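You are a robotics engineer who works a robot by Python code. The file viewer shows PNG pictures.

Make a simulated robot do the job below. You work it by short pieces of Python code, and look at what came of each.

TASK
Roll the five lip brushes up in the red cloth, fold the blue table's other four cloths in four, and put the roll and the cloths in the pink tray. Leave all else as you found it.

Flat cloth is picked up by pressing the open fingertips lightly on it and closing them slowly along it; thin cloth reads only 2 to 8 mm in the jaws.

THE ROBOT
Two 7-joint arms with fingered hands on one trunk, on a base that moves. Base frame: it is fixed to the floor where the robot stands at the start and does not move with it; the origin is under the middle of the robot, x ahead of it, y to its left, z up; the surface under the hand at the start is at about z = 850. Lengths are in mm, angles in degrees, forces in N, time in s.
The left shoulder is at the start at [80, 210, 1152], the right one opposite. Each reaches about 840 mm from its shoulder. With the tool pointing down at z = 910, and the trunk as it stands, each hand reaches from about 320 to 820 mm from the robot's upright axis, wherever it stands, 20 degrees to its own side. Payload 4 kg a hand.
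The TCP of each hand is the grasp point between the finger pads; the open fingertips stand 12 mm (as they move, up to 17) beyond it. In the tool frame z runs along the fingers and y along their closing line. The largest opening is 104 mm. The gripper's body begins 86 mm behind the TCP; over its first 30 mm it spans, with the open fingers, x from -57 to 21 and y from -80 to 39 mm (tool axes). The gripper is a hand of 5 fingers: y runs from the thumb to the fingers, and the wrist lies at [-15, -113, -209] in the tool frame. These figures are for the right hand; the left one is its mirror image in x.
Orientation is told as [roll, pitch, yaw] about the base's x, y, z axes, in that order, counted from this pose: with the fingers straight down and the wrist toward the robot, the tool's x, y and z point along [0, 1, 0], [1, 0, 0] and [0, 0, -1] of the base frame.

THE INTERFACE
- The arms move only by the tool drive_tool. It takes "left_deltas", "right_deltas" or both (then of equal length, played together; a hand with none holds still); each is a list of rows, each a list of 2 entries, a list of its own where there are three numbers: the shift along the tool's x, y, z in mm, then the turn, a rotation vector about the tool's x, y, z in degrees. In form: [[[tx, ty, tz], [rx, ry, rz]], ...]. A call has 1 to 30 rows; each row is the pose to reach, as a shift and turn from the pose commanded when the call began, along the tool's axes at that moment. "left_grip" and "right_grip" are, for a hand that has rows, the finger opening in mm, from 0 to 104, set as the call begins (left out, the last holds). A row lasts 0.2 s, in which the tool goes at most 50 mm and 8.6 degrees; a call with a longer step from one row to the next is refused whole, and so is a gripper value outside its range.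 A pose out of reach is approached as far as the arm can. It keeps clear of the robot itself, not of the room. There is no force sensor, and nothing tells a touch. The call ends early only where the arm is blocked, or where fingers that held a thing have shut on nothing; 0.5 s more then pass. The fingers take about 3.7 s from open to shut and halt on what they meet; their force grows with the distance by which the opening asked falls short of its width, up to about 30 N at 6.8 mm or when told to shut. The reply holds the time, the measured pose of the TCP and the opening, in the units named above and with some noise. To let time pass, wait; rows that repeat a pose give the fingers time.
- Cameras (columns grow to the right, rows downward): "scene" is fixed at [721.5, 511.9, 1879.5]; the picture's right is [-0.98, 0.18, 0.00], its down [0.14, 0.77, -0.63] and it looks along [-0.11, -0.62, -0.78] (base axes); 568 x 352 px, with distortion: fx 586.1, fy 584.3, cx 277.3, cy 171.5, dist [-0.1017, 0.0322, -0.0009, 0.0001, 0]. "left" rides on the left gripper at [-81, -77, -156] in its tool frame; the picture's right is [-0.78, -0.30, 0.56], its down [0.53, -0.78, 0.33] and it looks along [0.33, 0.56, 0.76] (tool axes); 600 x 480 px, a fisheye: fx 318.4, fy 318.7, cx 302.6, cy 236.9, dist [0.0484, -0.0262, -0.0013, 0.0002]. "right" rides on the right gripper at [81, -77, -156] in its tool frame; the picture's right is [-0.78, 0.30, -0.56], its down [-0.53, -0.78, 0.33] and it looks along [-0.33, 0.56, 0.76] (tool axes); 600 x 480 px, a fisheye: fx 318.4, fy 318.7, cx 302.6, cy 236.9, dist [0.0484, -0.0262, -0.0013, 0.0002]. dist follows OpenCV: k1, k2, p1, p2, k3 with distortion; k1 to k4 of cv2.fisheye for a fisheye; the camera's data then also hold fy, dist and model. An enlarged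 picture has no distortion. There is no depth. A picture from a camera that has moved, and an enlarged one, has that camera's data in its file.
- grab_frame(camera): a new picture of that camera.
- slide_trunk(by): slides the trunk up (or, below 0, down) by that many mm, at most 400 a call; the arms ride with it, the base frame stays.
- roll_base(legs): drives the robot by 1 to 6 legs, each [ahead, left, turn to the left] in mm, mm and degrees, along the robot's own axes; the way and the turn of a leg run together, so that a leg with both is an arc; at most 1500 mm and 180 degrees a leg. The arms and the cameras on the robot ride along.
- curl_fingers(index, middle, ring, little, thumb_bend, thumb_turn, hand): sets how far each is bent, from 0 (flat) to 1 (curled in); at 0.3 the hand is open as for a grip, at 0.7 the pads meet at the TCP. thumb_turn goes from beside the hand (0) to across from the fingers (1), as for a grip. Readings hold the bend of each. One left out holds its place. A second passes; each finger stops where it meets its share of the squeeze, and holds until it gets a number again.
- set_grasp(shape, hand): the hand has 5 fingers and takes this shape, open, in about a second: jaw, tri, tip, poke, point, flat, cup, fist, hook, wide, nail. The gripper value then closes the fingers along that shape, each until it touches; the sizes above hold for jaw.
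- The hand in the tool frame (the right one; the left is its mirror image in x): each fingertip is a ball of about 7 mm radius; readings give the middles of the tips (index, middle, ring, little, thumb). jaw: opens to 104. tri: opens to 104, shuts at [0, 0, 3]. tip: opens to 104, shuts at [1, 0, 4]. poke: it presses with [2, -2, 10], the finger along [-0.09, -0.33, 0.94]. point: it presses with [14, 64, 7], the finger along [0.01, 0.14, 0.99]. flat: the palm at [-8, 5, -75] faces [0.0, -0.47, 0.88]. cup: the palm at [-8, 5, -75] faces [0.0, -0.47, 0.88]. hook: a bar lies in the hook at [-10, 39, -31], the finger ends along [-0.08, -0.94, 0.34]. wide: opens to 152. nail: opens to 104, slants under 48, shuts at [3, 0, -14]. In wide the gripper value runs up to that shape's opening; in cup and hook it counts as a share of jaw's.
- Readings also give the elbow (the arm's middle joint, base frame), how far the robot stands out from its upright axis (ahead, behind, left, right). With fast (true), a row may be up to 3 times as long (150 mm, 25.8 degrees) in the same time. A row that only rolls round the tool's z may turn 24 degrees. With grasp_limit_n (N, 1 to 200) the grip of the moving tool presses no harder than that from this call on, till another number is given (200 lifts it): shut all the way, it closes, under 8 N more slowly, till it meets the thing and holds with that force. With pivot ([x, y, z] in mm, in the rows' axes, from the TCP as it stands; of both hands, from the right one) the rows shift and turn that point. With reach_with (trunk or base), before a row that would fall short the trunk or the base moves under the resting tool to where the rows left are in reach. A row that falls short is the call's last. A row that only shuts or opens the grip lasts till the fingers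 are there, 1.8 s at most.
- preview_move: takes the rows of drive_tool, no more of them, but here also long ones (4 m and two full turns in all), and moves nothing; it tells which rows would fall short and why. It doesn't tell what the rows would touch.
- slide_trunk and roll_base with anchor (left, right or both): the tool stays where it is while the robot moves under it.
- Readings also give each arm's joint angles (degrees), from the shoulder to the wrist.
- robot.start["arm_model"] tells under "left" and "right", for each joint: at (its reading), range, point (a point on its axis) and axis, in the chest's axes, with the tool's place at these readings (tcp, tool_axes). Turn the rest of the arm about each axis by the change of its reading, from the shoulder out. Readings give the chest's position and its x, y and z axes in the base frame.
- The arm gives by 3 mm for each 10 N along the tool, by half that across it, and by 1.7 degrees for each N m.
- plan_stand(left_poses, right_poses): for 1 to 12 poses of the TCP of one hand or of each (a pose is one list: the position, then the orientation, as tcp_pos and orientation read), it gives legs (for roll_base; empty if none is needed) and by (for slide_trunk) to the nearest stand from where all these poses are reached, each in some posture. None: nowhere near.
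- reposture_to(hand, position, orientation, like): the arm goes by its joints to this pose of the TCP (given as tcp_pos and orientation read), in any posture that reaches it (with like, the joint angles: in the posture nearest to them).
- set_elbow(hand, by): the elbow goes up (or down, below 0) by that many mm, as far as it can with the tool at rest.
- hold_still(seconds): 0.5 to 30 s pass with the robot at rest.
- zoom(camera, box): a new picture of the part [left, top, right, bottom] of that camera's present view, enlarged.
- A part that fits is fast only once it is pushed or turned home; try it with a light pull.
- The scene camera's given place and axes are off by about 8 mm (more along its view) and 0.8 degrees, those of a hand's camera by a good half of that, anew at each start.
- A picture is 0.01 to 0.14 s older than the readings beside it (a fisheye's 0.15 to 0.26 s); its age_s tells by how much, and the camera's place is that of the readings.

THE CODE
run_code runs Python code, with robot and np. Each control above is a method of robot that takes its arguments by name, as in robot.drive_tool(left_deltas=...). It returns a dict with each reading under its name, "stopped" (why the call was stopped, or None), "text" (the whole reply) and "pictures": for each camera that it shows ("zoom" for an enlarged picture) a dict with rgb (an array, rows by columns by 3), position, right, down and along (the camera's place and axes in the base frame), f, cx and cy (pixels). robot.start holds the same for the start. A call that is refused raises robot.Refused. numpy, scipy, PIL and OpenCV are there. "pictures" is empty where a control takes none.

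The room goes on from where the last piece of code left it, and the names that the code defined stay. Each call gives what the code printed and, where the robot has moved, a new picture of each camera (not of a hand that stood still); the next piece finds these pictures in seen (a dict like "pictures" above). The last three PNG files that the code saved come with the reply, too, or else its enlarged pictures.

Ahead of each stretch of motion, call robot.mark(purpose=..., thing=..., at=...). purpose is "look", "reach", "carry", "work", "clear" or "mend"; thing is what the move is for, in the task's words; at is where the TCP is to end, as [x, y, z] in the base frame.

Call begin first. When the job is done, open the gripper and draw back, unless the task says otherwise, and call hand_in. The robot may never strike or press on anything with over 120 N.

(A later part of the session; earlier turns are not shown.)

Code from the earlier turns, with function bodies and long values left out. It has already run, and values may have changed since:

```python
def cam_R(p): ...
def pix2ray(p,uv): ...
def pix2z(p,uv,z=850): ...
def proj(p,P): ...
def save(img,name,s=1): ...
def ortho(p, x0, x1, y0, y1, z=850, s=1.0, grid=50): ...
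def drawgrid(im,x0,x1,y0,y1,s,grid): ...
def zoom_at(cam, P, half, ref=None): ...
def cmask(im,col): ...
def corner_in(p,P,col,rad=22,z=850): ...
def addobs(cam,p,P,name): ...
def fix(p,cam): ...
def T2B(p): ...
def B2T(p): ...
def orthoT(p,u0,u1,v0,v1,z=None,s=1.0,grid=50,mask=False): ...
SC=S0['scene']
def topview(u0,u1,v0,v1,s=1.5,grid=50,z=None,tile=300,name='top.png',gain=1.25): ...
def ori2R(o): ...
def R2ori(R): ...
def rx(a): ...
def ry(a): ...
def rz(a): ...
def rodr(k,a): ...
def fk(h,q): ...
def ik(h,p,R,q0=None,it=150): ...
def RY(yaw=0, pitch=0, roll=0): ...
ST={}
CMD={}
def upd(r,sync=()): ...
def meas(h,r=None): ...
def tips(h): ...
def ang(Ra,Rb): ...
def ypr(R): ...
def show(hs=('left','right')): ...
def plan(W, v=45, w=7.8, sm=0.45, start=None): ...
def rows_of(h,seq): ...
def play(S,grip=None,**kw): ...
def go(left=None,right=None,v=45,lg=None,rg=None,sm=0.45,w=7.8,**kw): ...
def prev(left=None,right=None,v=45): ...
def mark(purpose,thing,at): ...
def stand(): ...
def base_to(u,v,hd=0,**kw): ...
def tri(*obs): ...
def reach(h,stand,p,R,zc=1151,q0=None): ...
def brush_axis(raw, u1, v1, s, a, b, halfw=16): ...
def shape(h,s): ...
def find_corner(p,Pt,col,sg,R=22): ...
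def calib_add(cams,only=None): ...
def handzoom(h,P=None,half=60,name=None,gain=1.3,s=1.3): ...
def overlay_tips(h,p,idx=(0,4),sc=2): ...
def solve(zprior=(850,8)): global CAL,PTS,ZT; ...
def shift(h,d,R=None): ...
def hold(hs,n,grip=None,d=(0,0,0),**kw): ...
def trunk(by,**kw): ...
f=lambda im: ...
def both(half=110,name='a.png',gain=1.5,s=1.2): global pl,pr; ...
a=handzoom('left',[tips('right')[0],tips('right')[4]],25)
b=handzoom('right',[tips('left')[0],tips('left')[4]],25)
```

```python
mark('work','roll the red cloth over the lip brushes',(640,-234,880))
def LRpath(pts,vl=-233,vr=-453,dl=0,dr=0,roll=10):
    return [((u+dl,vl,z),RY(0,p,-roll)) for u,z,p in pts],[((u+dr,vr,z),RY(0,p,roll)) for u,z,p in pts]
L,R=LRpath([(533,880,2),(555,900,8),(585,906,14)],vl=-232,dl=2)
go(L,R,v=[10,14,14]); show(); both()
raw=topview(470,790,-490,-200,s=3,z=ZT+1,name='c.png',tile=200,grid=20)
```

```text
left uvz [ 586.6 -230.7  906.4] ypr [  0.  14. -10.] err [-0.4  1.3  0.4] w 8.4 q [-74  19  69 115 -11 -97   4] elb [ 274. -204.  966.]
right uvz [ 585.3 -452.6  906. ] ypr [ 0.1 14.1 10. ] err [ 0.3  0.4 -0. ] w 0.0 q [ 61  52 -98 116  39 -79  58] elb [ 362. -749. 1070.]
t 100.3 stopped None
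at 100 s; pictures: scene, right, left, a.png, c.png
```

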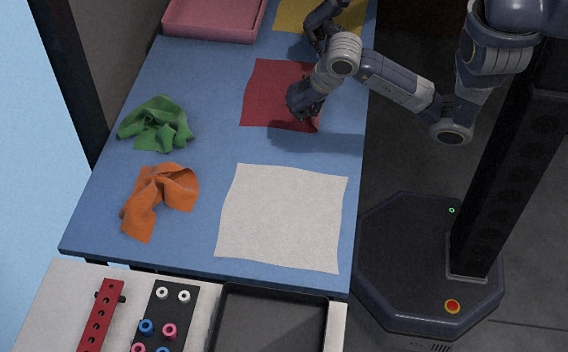

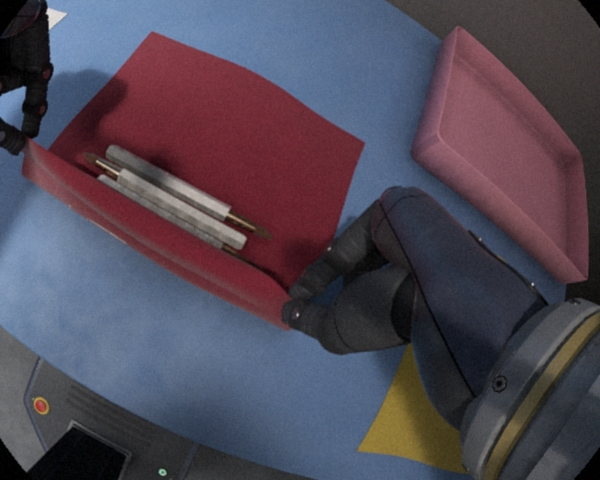

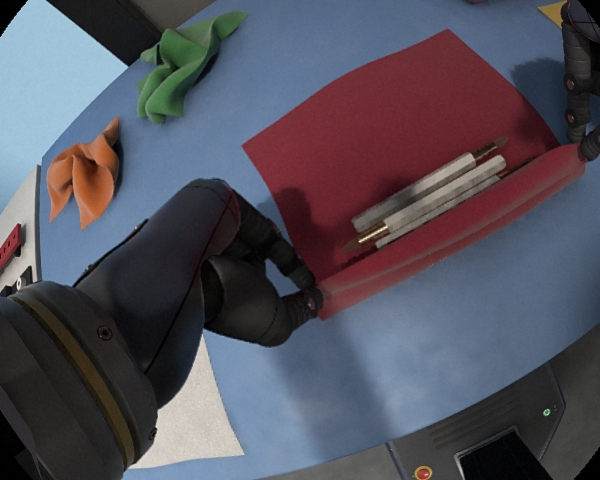

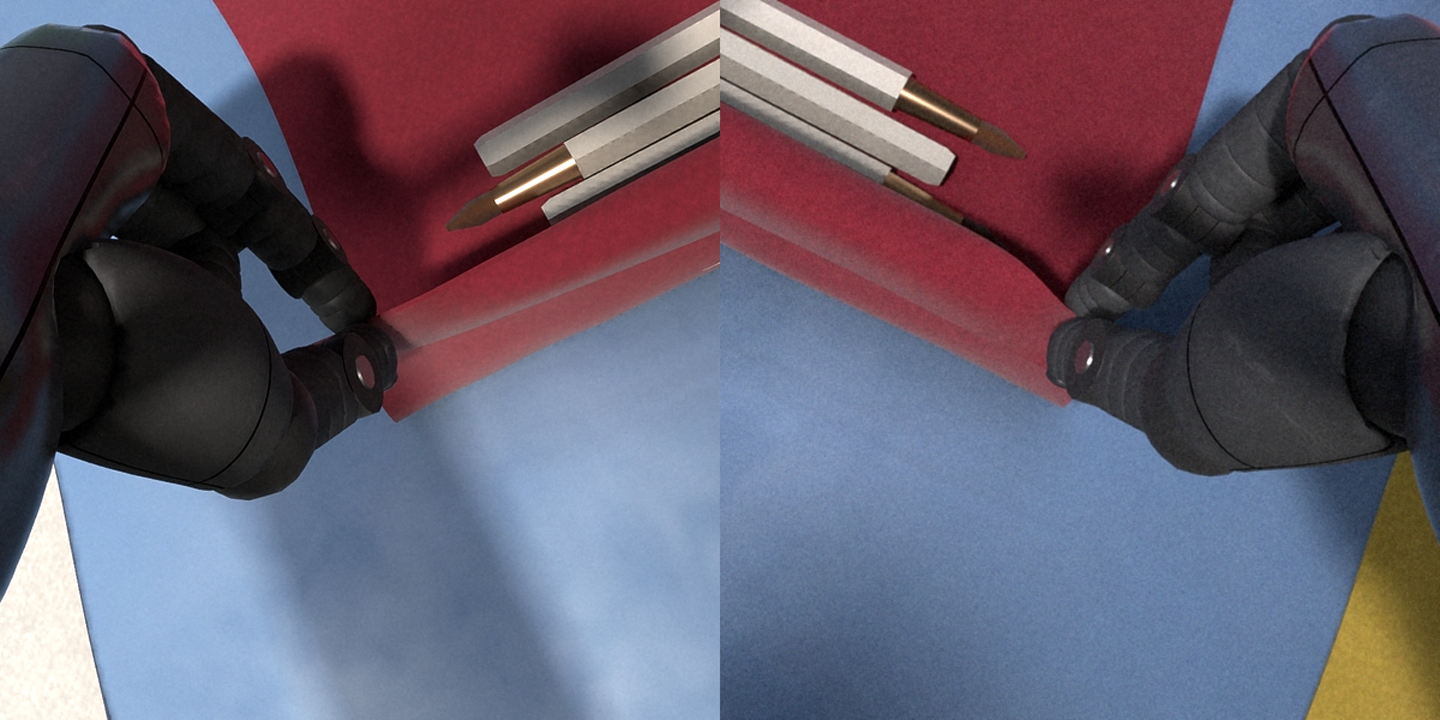

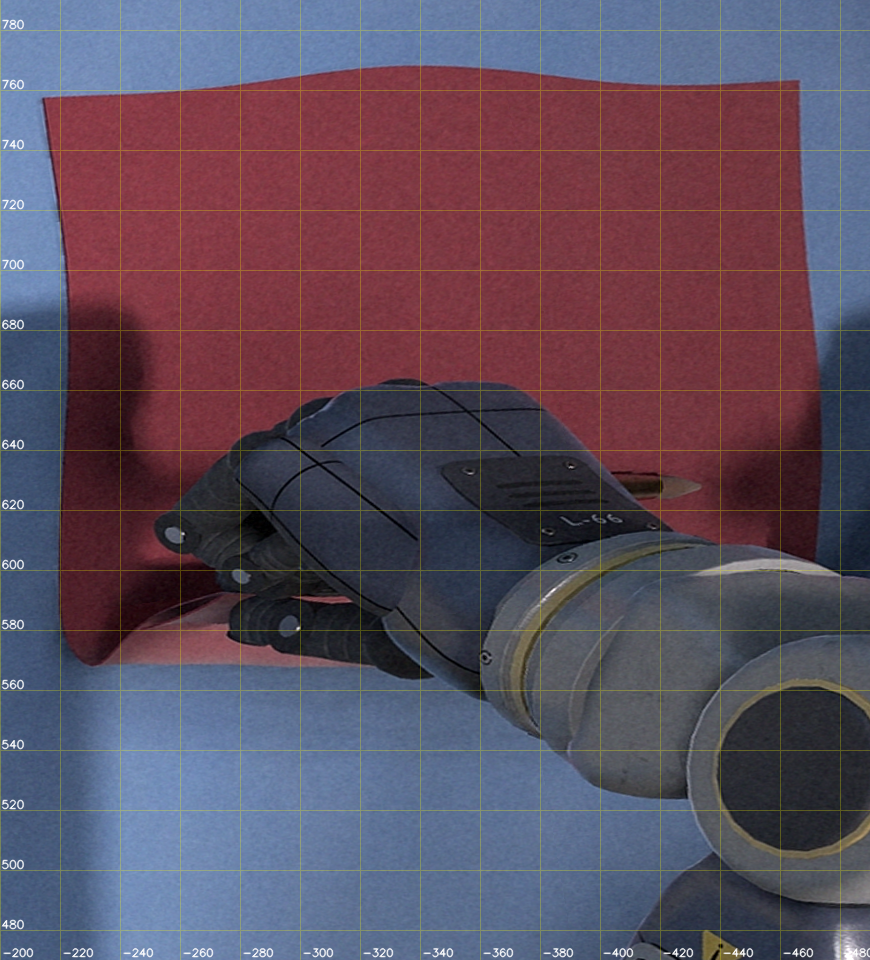

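```python
L,R=LRpath([(618,896,22),(641,875,30)],vl=-232,dl=2)
go(L,R,v=[14,10]); show(); both()
def szoom(P,half=15,name='c.png',gain=1.4,s=1.8):
    p=fix(zoom_at('scene',T2B(P),half,ref=fix(SC,'scene')),'scene')
    if name: save(np.clip(p['rgb']*gain,0,255).astype(np.uint8),name,s)
    return p
_=szoom([(560,-210,850),(700,-210,850),(620,-330,870)])
```

```text
left uvz [ 643.1 -231.4  875.3] ypr [ -0.3  29.7 -10.1] err [0.1 0.6 0.3] w 8.4 q [ -49   38   59   87  -24 -100   -6] elb [ 370. -256. 1009.]
right uvz [ 640.6 -452.6  875.3] ypr [-0.1 29.8 10. ] err [-0.4  0.4  0.3] w 0.0 q [ 44  56 -86  88  57 -82  48] elb [ 431. -718. 1085.]
t 102.2 stopped None
at 102 s; pictures: scene, right, left, a.png, c.png
```

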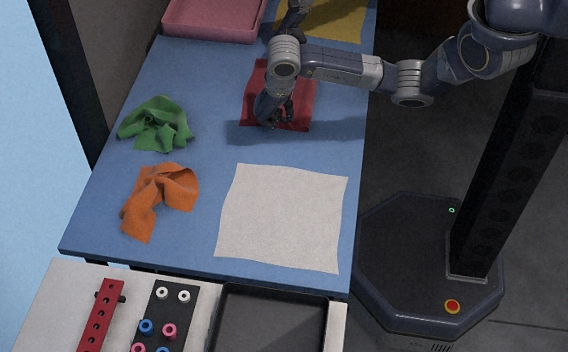

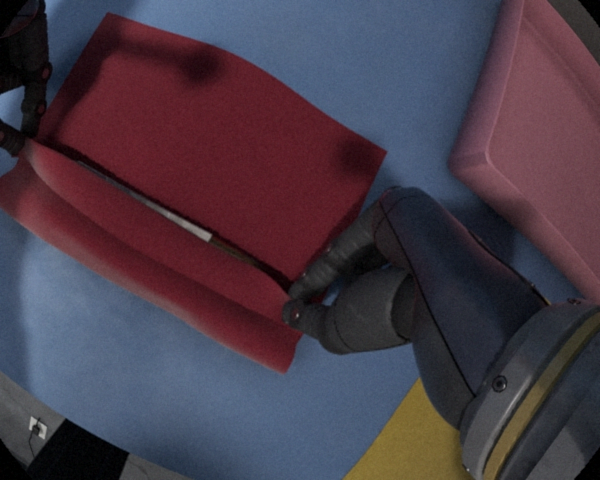

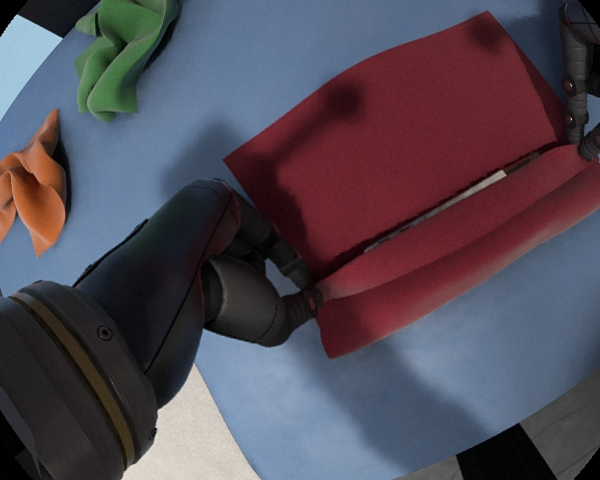

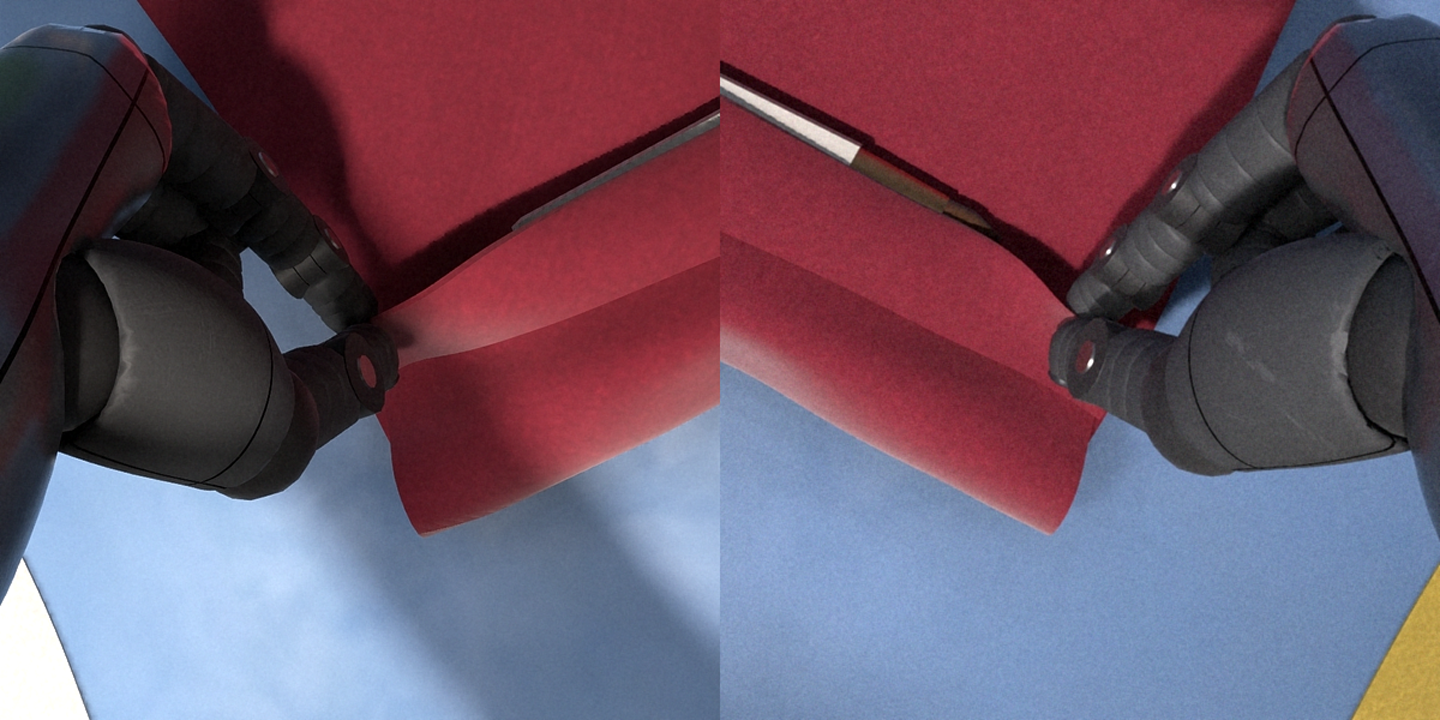

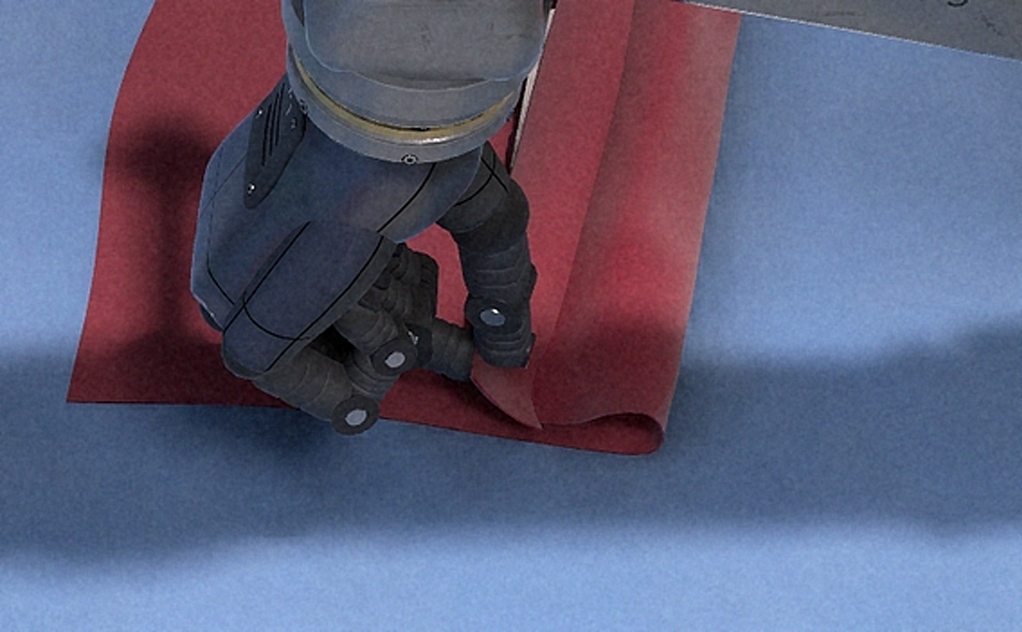

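```python
def handortho(u0,u1,v0,v1,z,s=3,grid=20,name='b.png',hs=('left','right'),gain=1.5,stack='v'):
    ims=[]
    for h in hs:
        p=handzoom(h,[(a,b,z) for a in(u0,(u0+u1)/2,u1) for b in(v0,(v0+v1)/2,v1)],5)
        ims.append(drawgrid(np.clip(orthoT(p,u0,u1,v0,v1,z=z,s=s,grid=0)*gain,0,255).astype(np.uint8),u0,u1,v0,v1,s,grid))
    save(np.vstack(ims) if stack=='v' else np.hstack(ims),name)
handortho(560,700,-490,-200,858,s=3.5,grid=10)
```

```text
at 102 s; pictures: b.png
```

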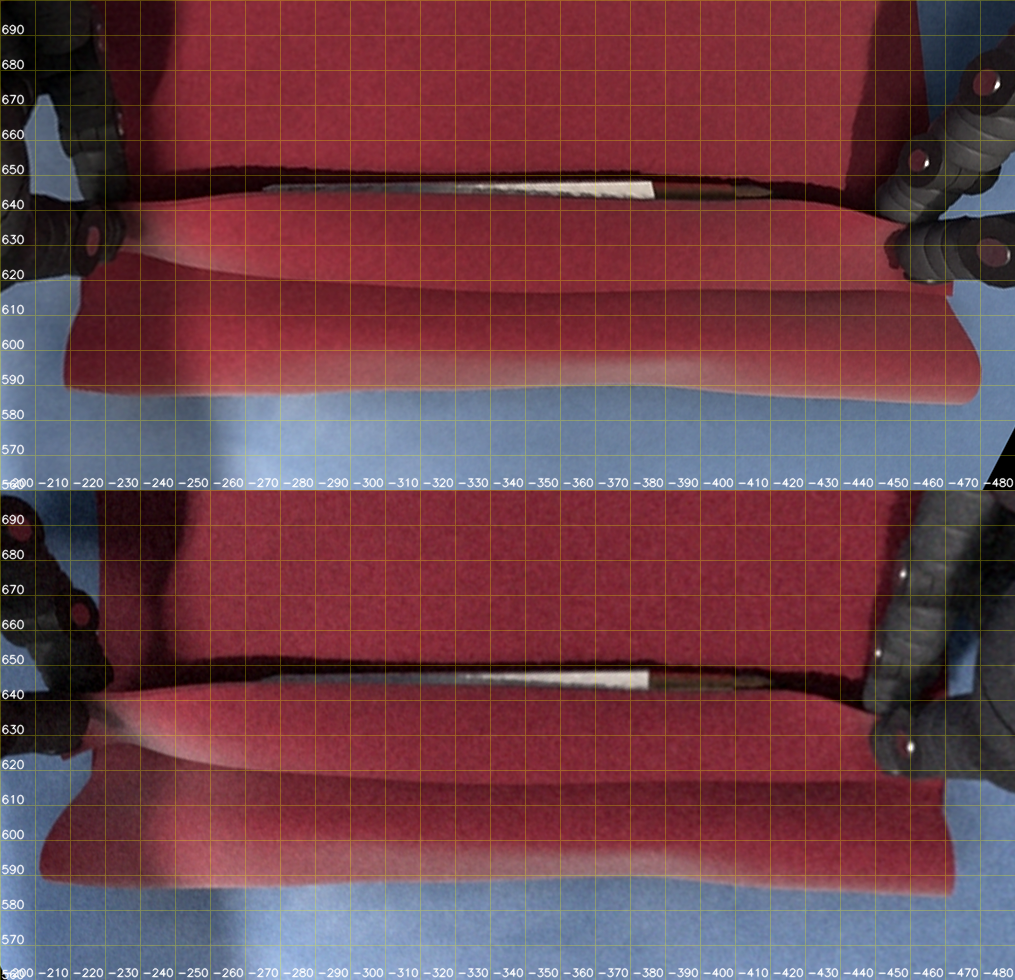

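```python
mark('clear','red cloth',(655,-190,925))
hold(['left','right'],1,26,grasp_limit_n=200)
go([shift('left',(12,22,6)),shift('left',(18,45,55),RY(0,15,-10))],[shift('right',(12,-22,6)),shift('right',(18,-45,55),RY(0,15,10))],v=[12,25]); show()
handortho(560,780,-490,-200,858,s=2.5,grid=10,stack='h')
_=szoom([(560,-210,850),(700,-210,850),(620,-400,870)])
```

```text
left uvz [ 660.6 -186.4  930.9] ypr [ -0.2  14.8 -10. ] err [-0.4  0.6  0.9] w 26.0 q [-48  37  60 102 -19 -99 -14] elb [ 369. -250. 1005.]
right uvz [ 659.2 -497.8  931. ] ypr [-0.2 14.9 10. ] err [0.2 0.2 1. ] w 26.8 q [ 56  59 -85 102  51 -78  46] elb [ 390. -754. 1095.]
t 105.2 stopped None
at 105 s; pictures: scene, right, left, b.png, c.png
```

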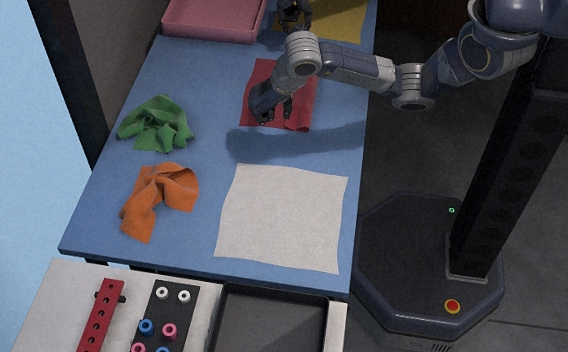

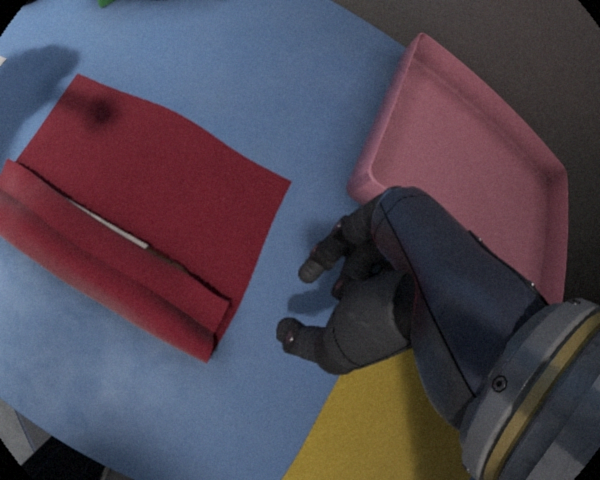

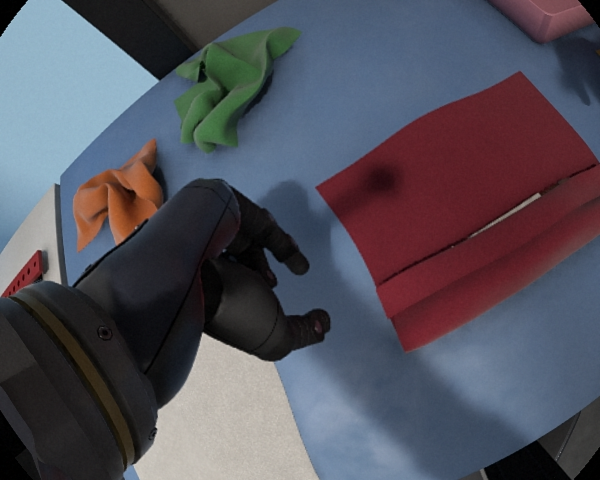

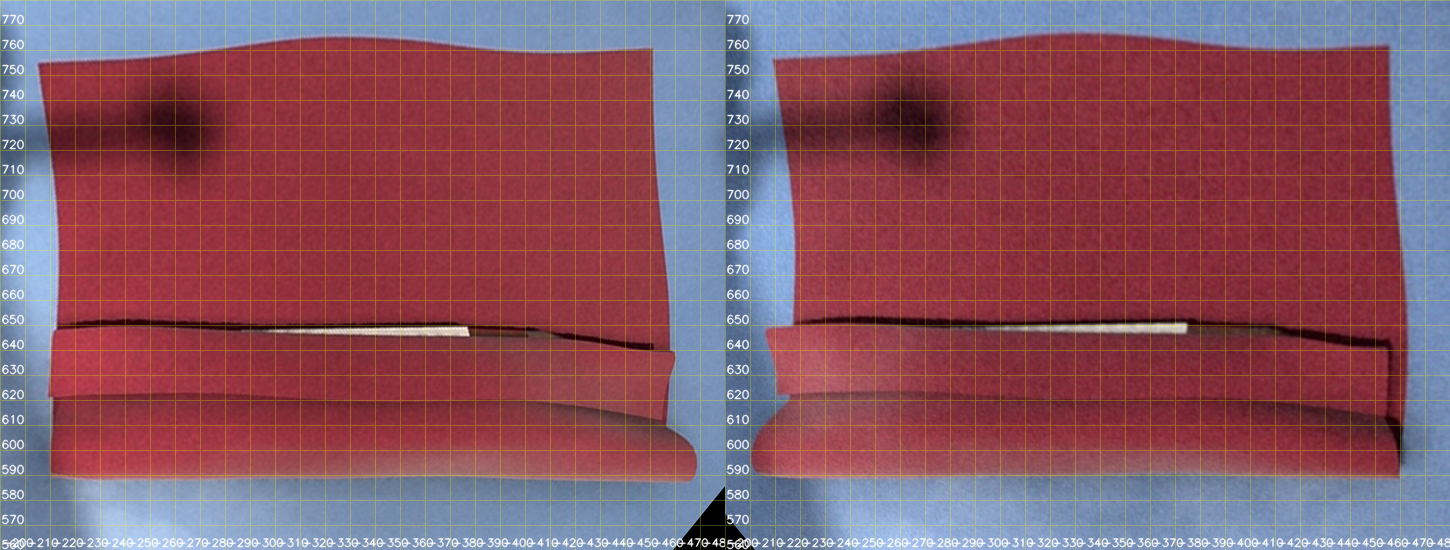

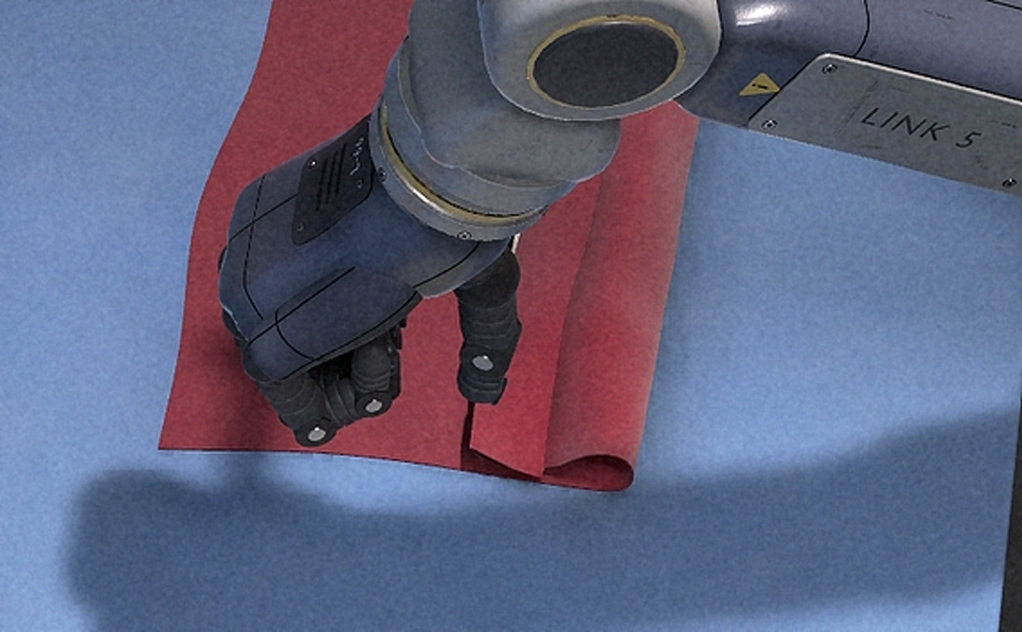

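```python
ps=szoom([(585,-210,850),(660,-210,850),(620,-250,870)],half=6,name='a.png',gain=1.8)
pl=handzoom('left',[(585,-215,860),(655,-215,860),(620,-260,870)],20,'b.png',gain=2)
pr=handzoom('right',[(585,-465,860),(655,-465,860),(620,-420,870)],20,'c.png',gain=2)
```

```text
at 105 s; pictures: a.png, b.png, c.png
```

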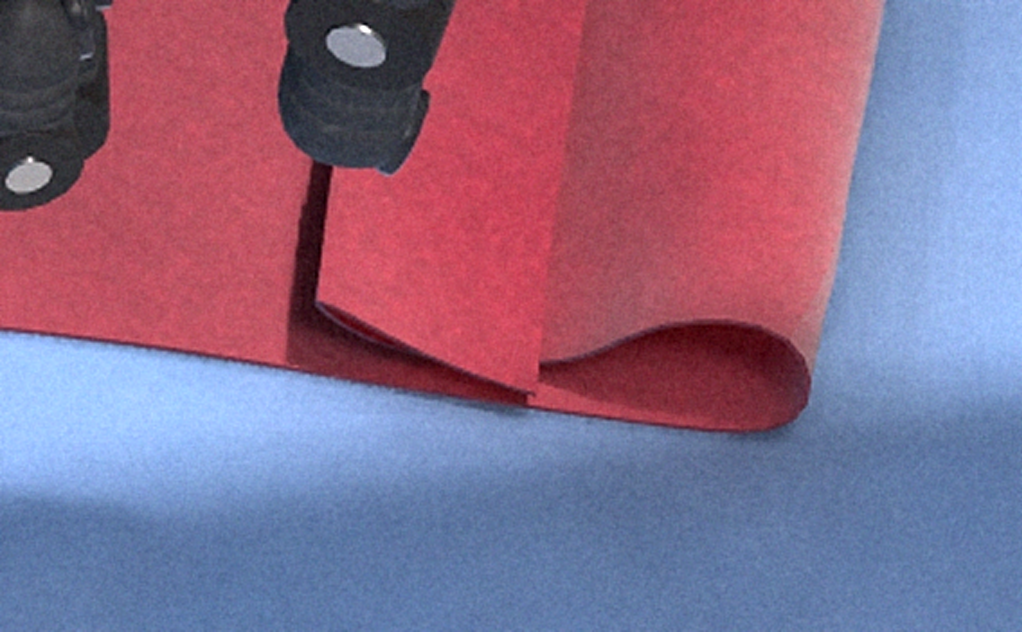

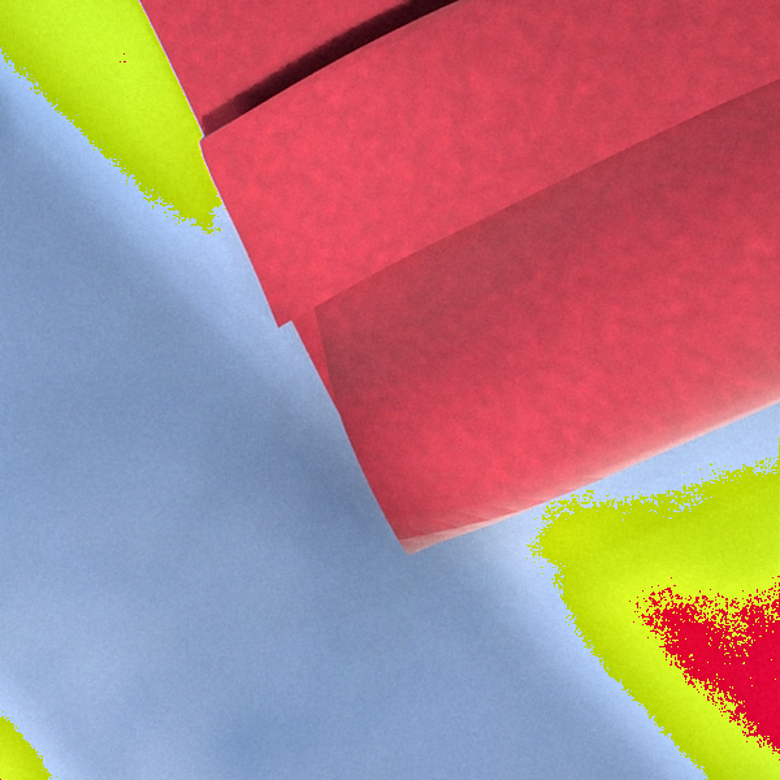

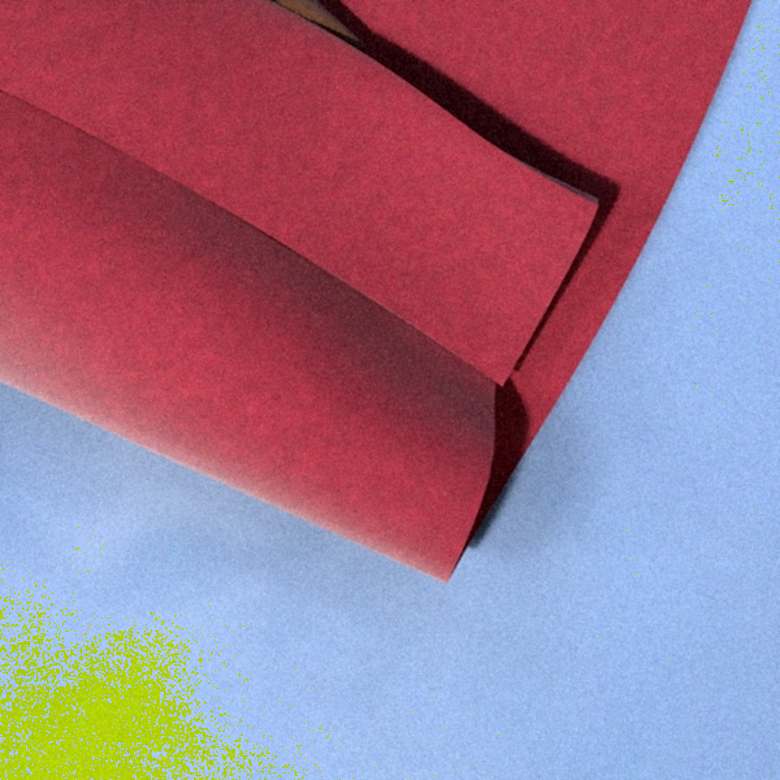

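```python
mark('reach','flap of the red cloth',(601,-334,890))
shape('right','jaw')
RJ=RY(0,-2,4)
go(left=[((560,-110,960),RY(0,0,-5)),((480,-60,960),RY(0,0,0))],right=[((615,-400,925),RY(0,3,6)),((601,-334,891),RJ)],v=[32,20],rg=68); show(); print(ST['right_fingertips']); print(tips('right').round(1))
ps=szoom([(560,-210,850),(700,-210,850),(620,-420,900)],half=6,name='a.png',gain=1.6)
pr=handzoom('right',[(570,-240,860),(680,-240,860),(620,-400,870)],20,'b.png',gain=1.6)
pl=handzoom('left',[(570,-215,860),(680,-215,860),(620,-400,890)],10,'c.png',gain=1.6)
```

```text
left uvz [485.4 -61.6 959.8] ypr [ 0.2 -0.1 -0.5] err [ 5.4 -1.6 -0.2] w 26.0 q [-42 -38  56 144  30 -79   9] elb [ 113.    8. 1023.]
right uvz [ 601.3 -333.7  891. ] ypr [ 0.  -2.2  4. ] err [ 0.3  0.3 -0. ] w 69.0 q [  30   46 -100  110    7  -86   80] elb [ 442. -658. 1044.]
t 109.5 stopped None
[[6.0, 40.3, 3.6], [-12.0, 41.3, 3.5], [-28.0, 42.0, 0.3], [-42.2, 41.7, -12.1], [-0.1, -42.0, 2.8]]
[[ 641.7 -327.4  889.4]
 [ 642.7 -345.4  888.3]
 [ 643.3 -361.6  890.4]
 [ 642.6 -376.6  901.7]
 [ 559.4 -333.6  886.6]]
at 110 s; pictures: scene, right, left, a.png, b.png, c.png
```

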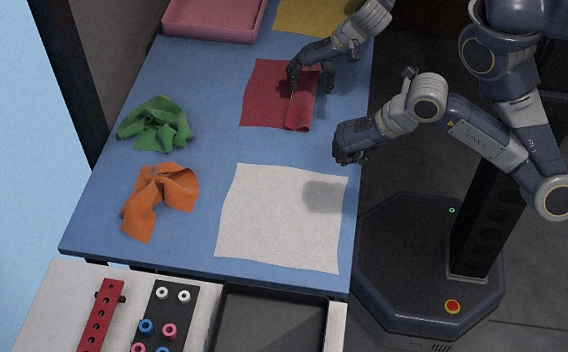

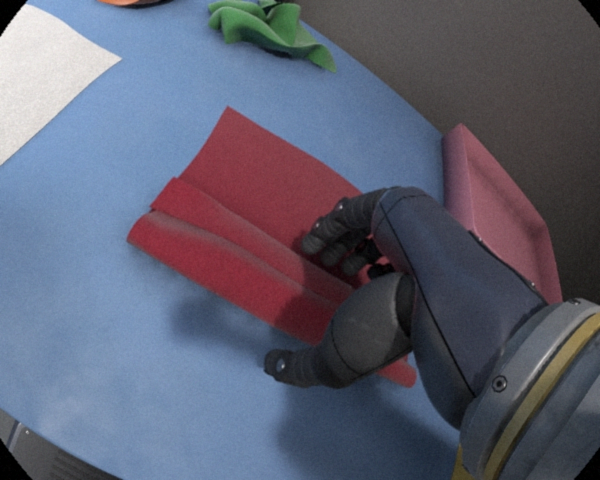

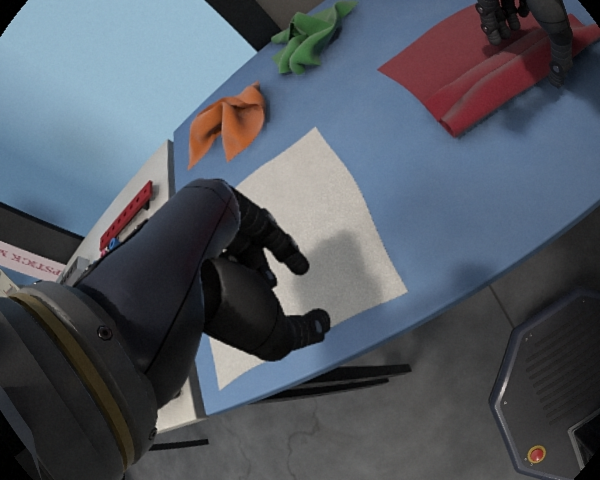

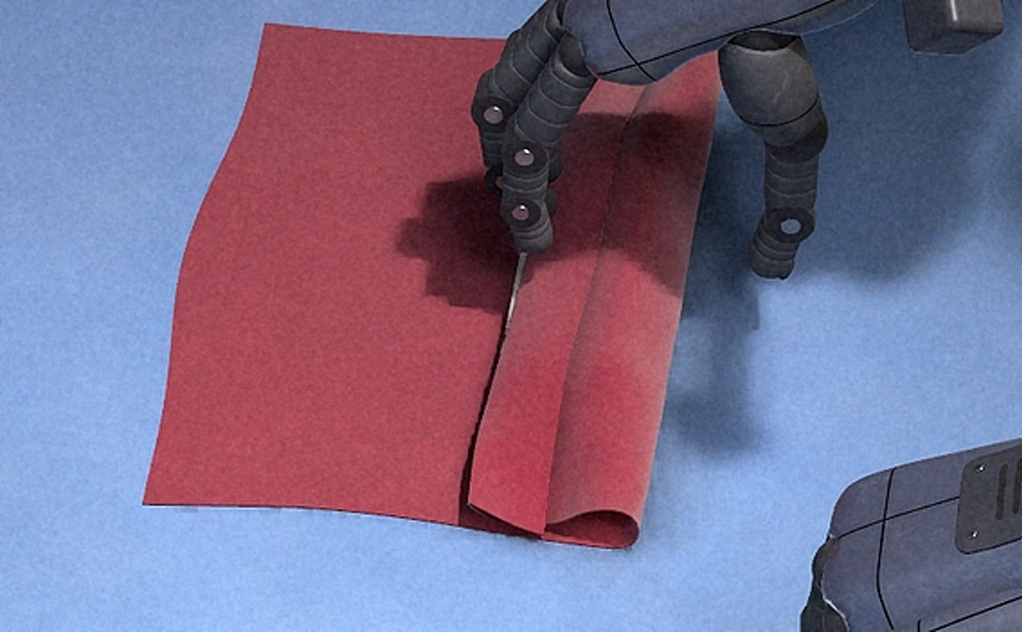

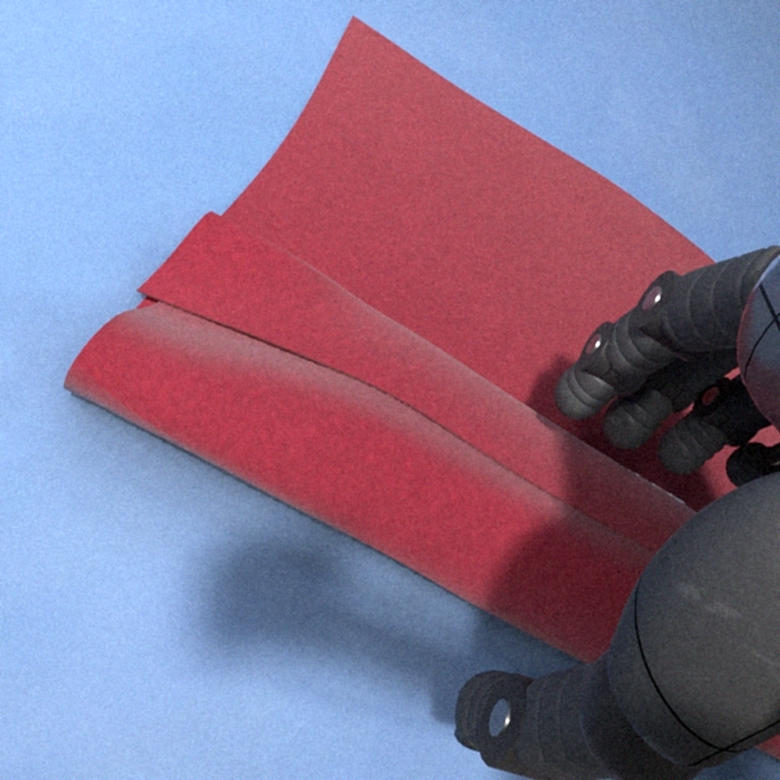

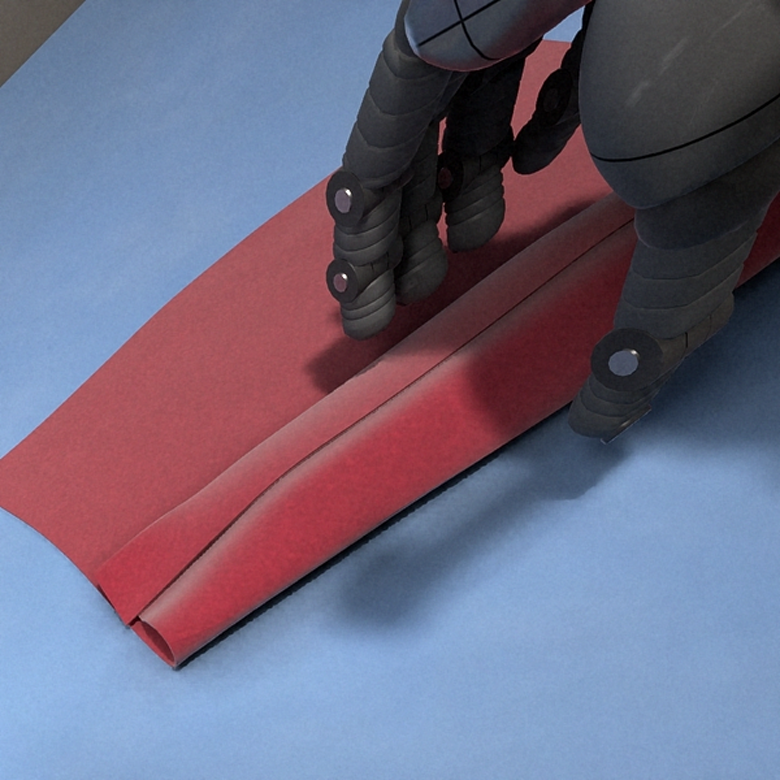

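```python
def pix2plane(p,uv,axis,val):
    d=B2T(pix2ray(p,uv)); o=B2T(p['position']); return (o+d*((val-o[axis])/d[:,axis])[:,None]).round(1)
print('hem edge',pix2plane(pr,np.array([(400,402),(500,467),(600,522),(300,352)])/1.3,0,620.5))
print('crease',pix2plane(pr,np.array([(400,327),(500,388),(600,452),(680,502)])/1.3,0,646.5))
print('hem edge L',pix2plane(pl,np.array([(300,455),(400,387),(500,315),(600,240)])/1.3,0,620.5))
print('crease L',pix2plane(pl,np.array([(300,402),(400,338),(500,268),(600,203)])/1.3,0,646.5))
for q in [(400,402),(500,467),(600,522)]:
    pass
sc_edge=pix2z(ps,np.array([(585,320),(600,260),(620,160)])/1.8,868); print(B2T(sc_edge).round(1))
sc_c=pix2z(ps,np.array([(503,345),(515,300),(525,255)])/1.8,867); print(B2T(sc_c).round(1))
```

```text
hem edge [[ 620.5 -288.8  872. ]
 [ 620.5 -321.1  869.1]
 [ 620.5 -353.7  870.7]
 [ 620.5 -261.5  868.3]]
crease [[ 646.5 -280.6  862.9]
 [ 646.5 -314.2  863.1]
 [ 646.5 -351.4  862. ]
 [ 646.5 -383.3  861.6]]
hem edge L [[ 620.5 -289.3  875.4]
 [ 620.5 -322.9  873.3]
 [ 620.5 -354.   872.8]
 [ 620.5 -382.5  873.6]]
crease L [[ 646.5 -306.9  869.7]
 [ 646.5 -342.5  864.9]
 [ 646.5 -375.6  862.9]
 [ 646.5 -407.   859. ]]
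[[ 619.6 -309.6  868. ]
 [ 618.6 -340.3  868. ]
 [ 618.7 -393.   868. ]]
[[ 645.9 -293.7  867. ]
 [ 645.2 -316.4  867. ]
 [ 645.1 -339.5  867. ]]
at 110 s; pictures: none, as the robot has not moved
```

```python
CMD['left']=meas('left')
mark('work','roll the red cloth round the lip brushes',(635,-334,865))
ball=[(640.5,878),(640.5,872.2),(651,872.2),(660.5,870.3),(669,866.8),(675.5,862.3)]
go(right=[((u-41.5,-334,z+2.7),RJ) for u,z in ball],v=[8,4,6,6,6,5],sm=0.3); show(['right']); print(tips('right').round(1))
def look3(u0=570,u1=700,gain=1.6):
    global ps,pr,pl
    ps=szoom([(u0,-210,850),(u1,-210,850),((u0+u1)/2,-420,900)],half=6,name='a.png',gain=gain)
    pr=handzoom('right',[(u0,-230,860),(u1,-230,860),((u0+u1)/2,-400,870)],20,'b.png',gain=gain)
    pl=handzoom('left',[(u0,-215,860),(u1,-215,860),((u0+u1)/2,-440,880)],10,'c.png',gain=gain)
look3(590,710)
```

```text
right uvz [ 634.1 -333.7  865.1] ypr [ 0.  -2.2  4. ] err [0.1 0.3 0.1] w 69.2 q [ 30  46 -99 102   8 -78  79] elb [ 444. -656. 1046.]
t 111.9 stopped None
[[ 674.4 -327.4  863.5]
 [ 675.5 -345.4  862.4]
 [ 676.1 -361.6  864.5]
 [ 675.4 -376.6  875.8]
 [ 592.2 -333.6  860.7]]
at 112 s; pictures: scene, right, a.png, b.png, c.png
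```

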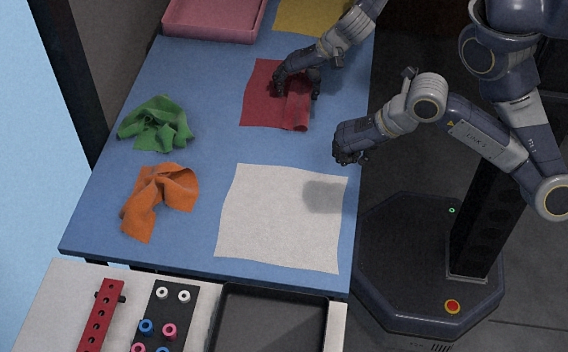

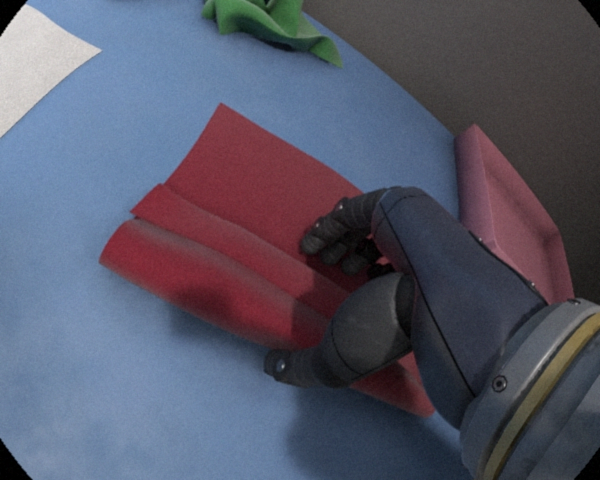

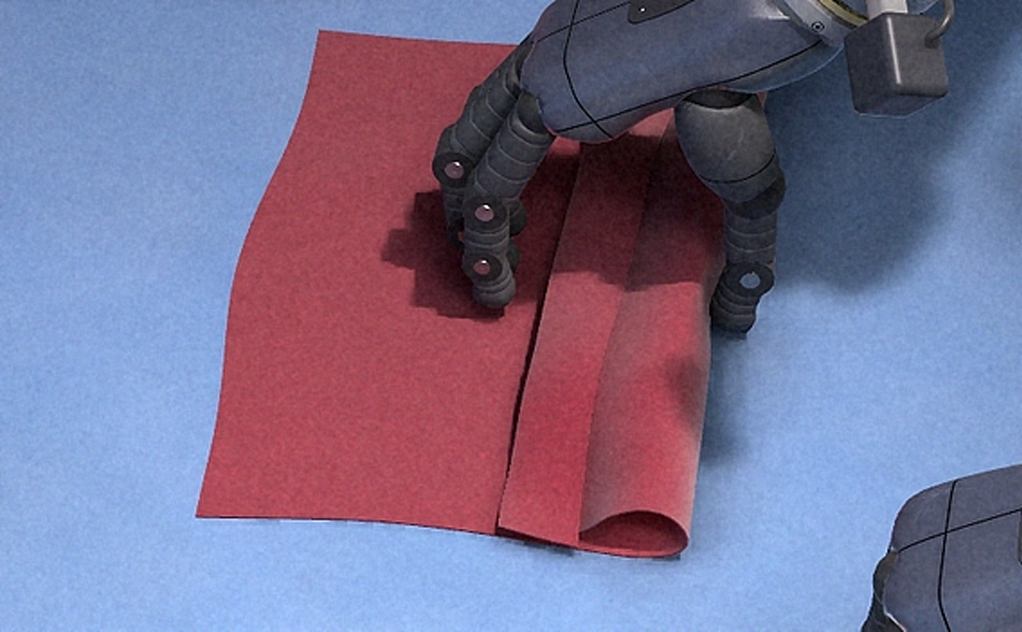

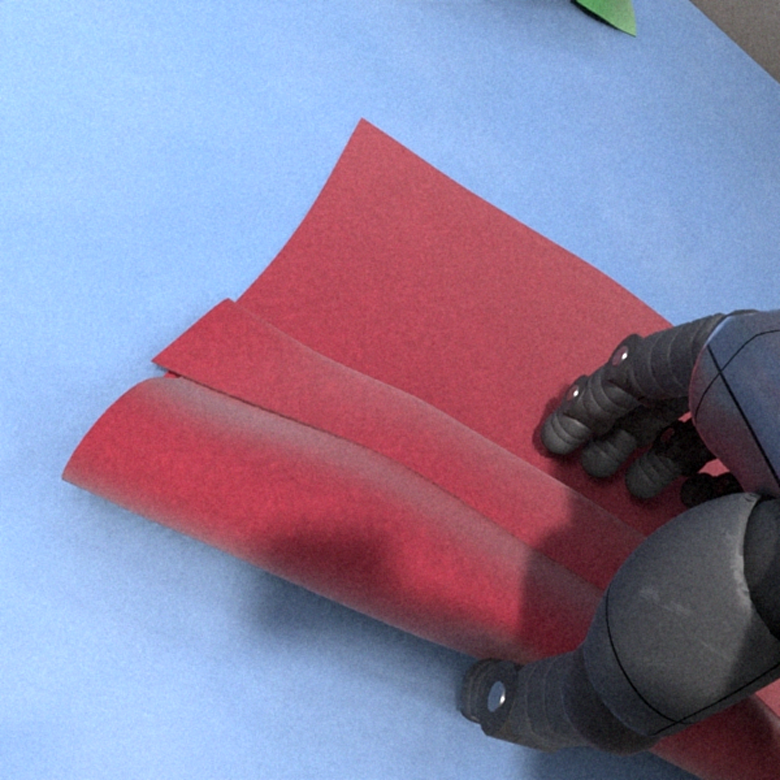

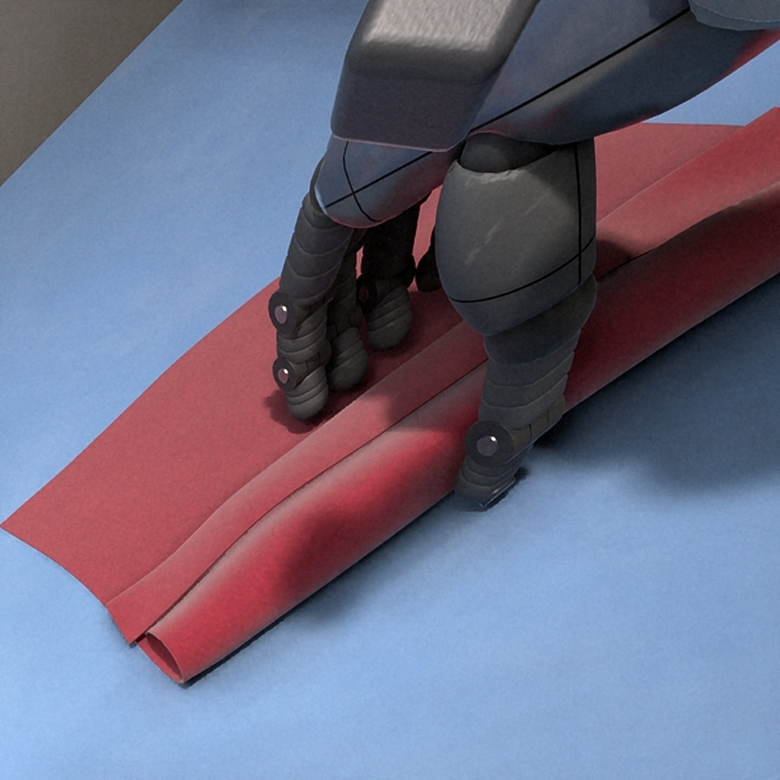

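```python
raw=topview(580,700,-480,-200,s=4,z=865,name='a.png',tile=150,grid=10,gain=1.6)
sc_c=B2T(pix2z(ps,np.array([(520,420),(531,360),(545,300),(570,200)])/1.8,864)); print('crease',sc_c.round(1))
sc_e=B2T(pix2z(ps,np.array([(590,430),(603,360),(622,300),(645,200)])/1.8,872)); print('edge',sc_e.round(1))
print('hem edge',pix2plane(pr,np.array([(300,418),(400,465),(500,528),(590,583)])/1.3,0,sc_e[1:,0].mean()))
print('crease',pix2plane(pr,np.array([(300,348),(400,392),(500,448),(600,512)])/1.3,0,sc_c[1:,0].mean()))
```

```text
crease [[ 655.1 -264.   864. ]
 [ 656.  -293.   864. ]
 [ 655.8 -322.9  864. ]
 [ 654.9 -374.7  864. ]]
edge [[ 630.1 -255.4  872. ]
 [ 630.6 -289.   872. ]
 [ 628.5 -319.   872. ]
 [ 627.7 -370.4  872. ]]
hem edge [[ 628.9 -256.7  868.5]
 [ 628.9 -284.   873.2]
 [ 628.9 -317.   870.2]
 [ 628.9 -350.   868. ]]
crease [[ 655.5 -245.7  854.3]
 [ 655.5 -275.9  861.8]
 [ 655.5 -310.1  864. ]
 [ 655.5 -349.9  862.4]]
at 112 s; pictures: a.png
```

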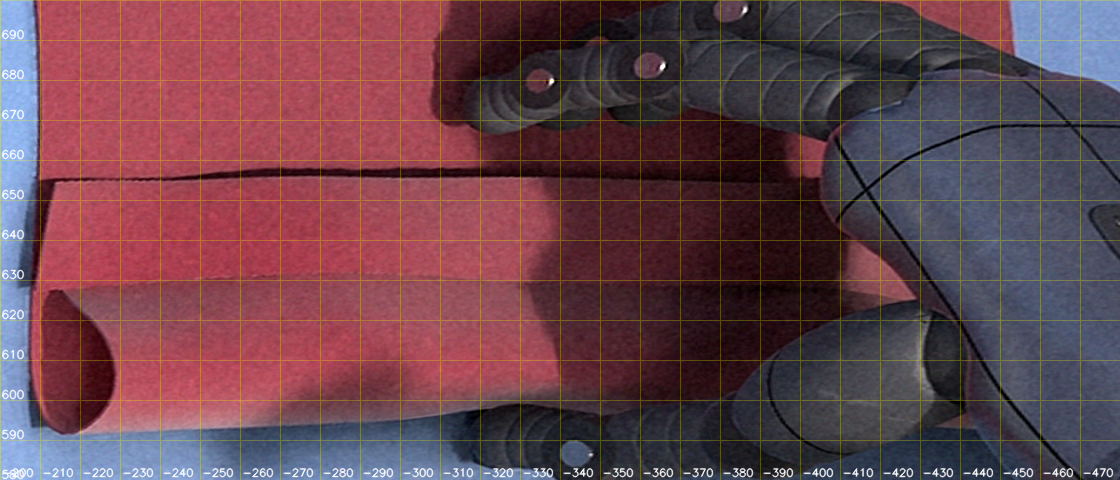

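```python
ball=[(668,879),(648,879),(646.5,876),(646.5,870.8),(654.5,870.3),(662.5,868),(669,864.6),(672,862.0)]
go(right=[((u-33.5,-334,z+2.7),RJ) for u,z in ball],v=[10,8,4,3,5,5,5,4],sm=0.3,rg=52); show(['right']); print(tips('right').round(1))
look3(590,710)
```

```text
right uvz [ 639.  -333.7  864.9] ypr [ 0.  -2.2  4. ] err [0.5 0.3 0.2] w 52.4 q [ 29  46 -98 101   8 -78  78] elb [ 446. -655. 1046.]
t 115.2 stopped None
[[ 671.7 -327.   862.1]
 [ 672.2 -345.6  861.4]
 [ 671.8 -362.   863.6]
 [ 675.1 -378.1  874.8]
 [ 603.6 -333.2  860.4]]
at 115 s; pictures: scene, right, a.png, b.png, c.png
```

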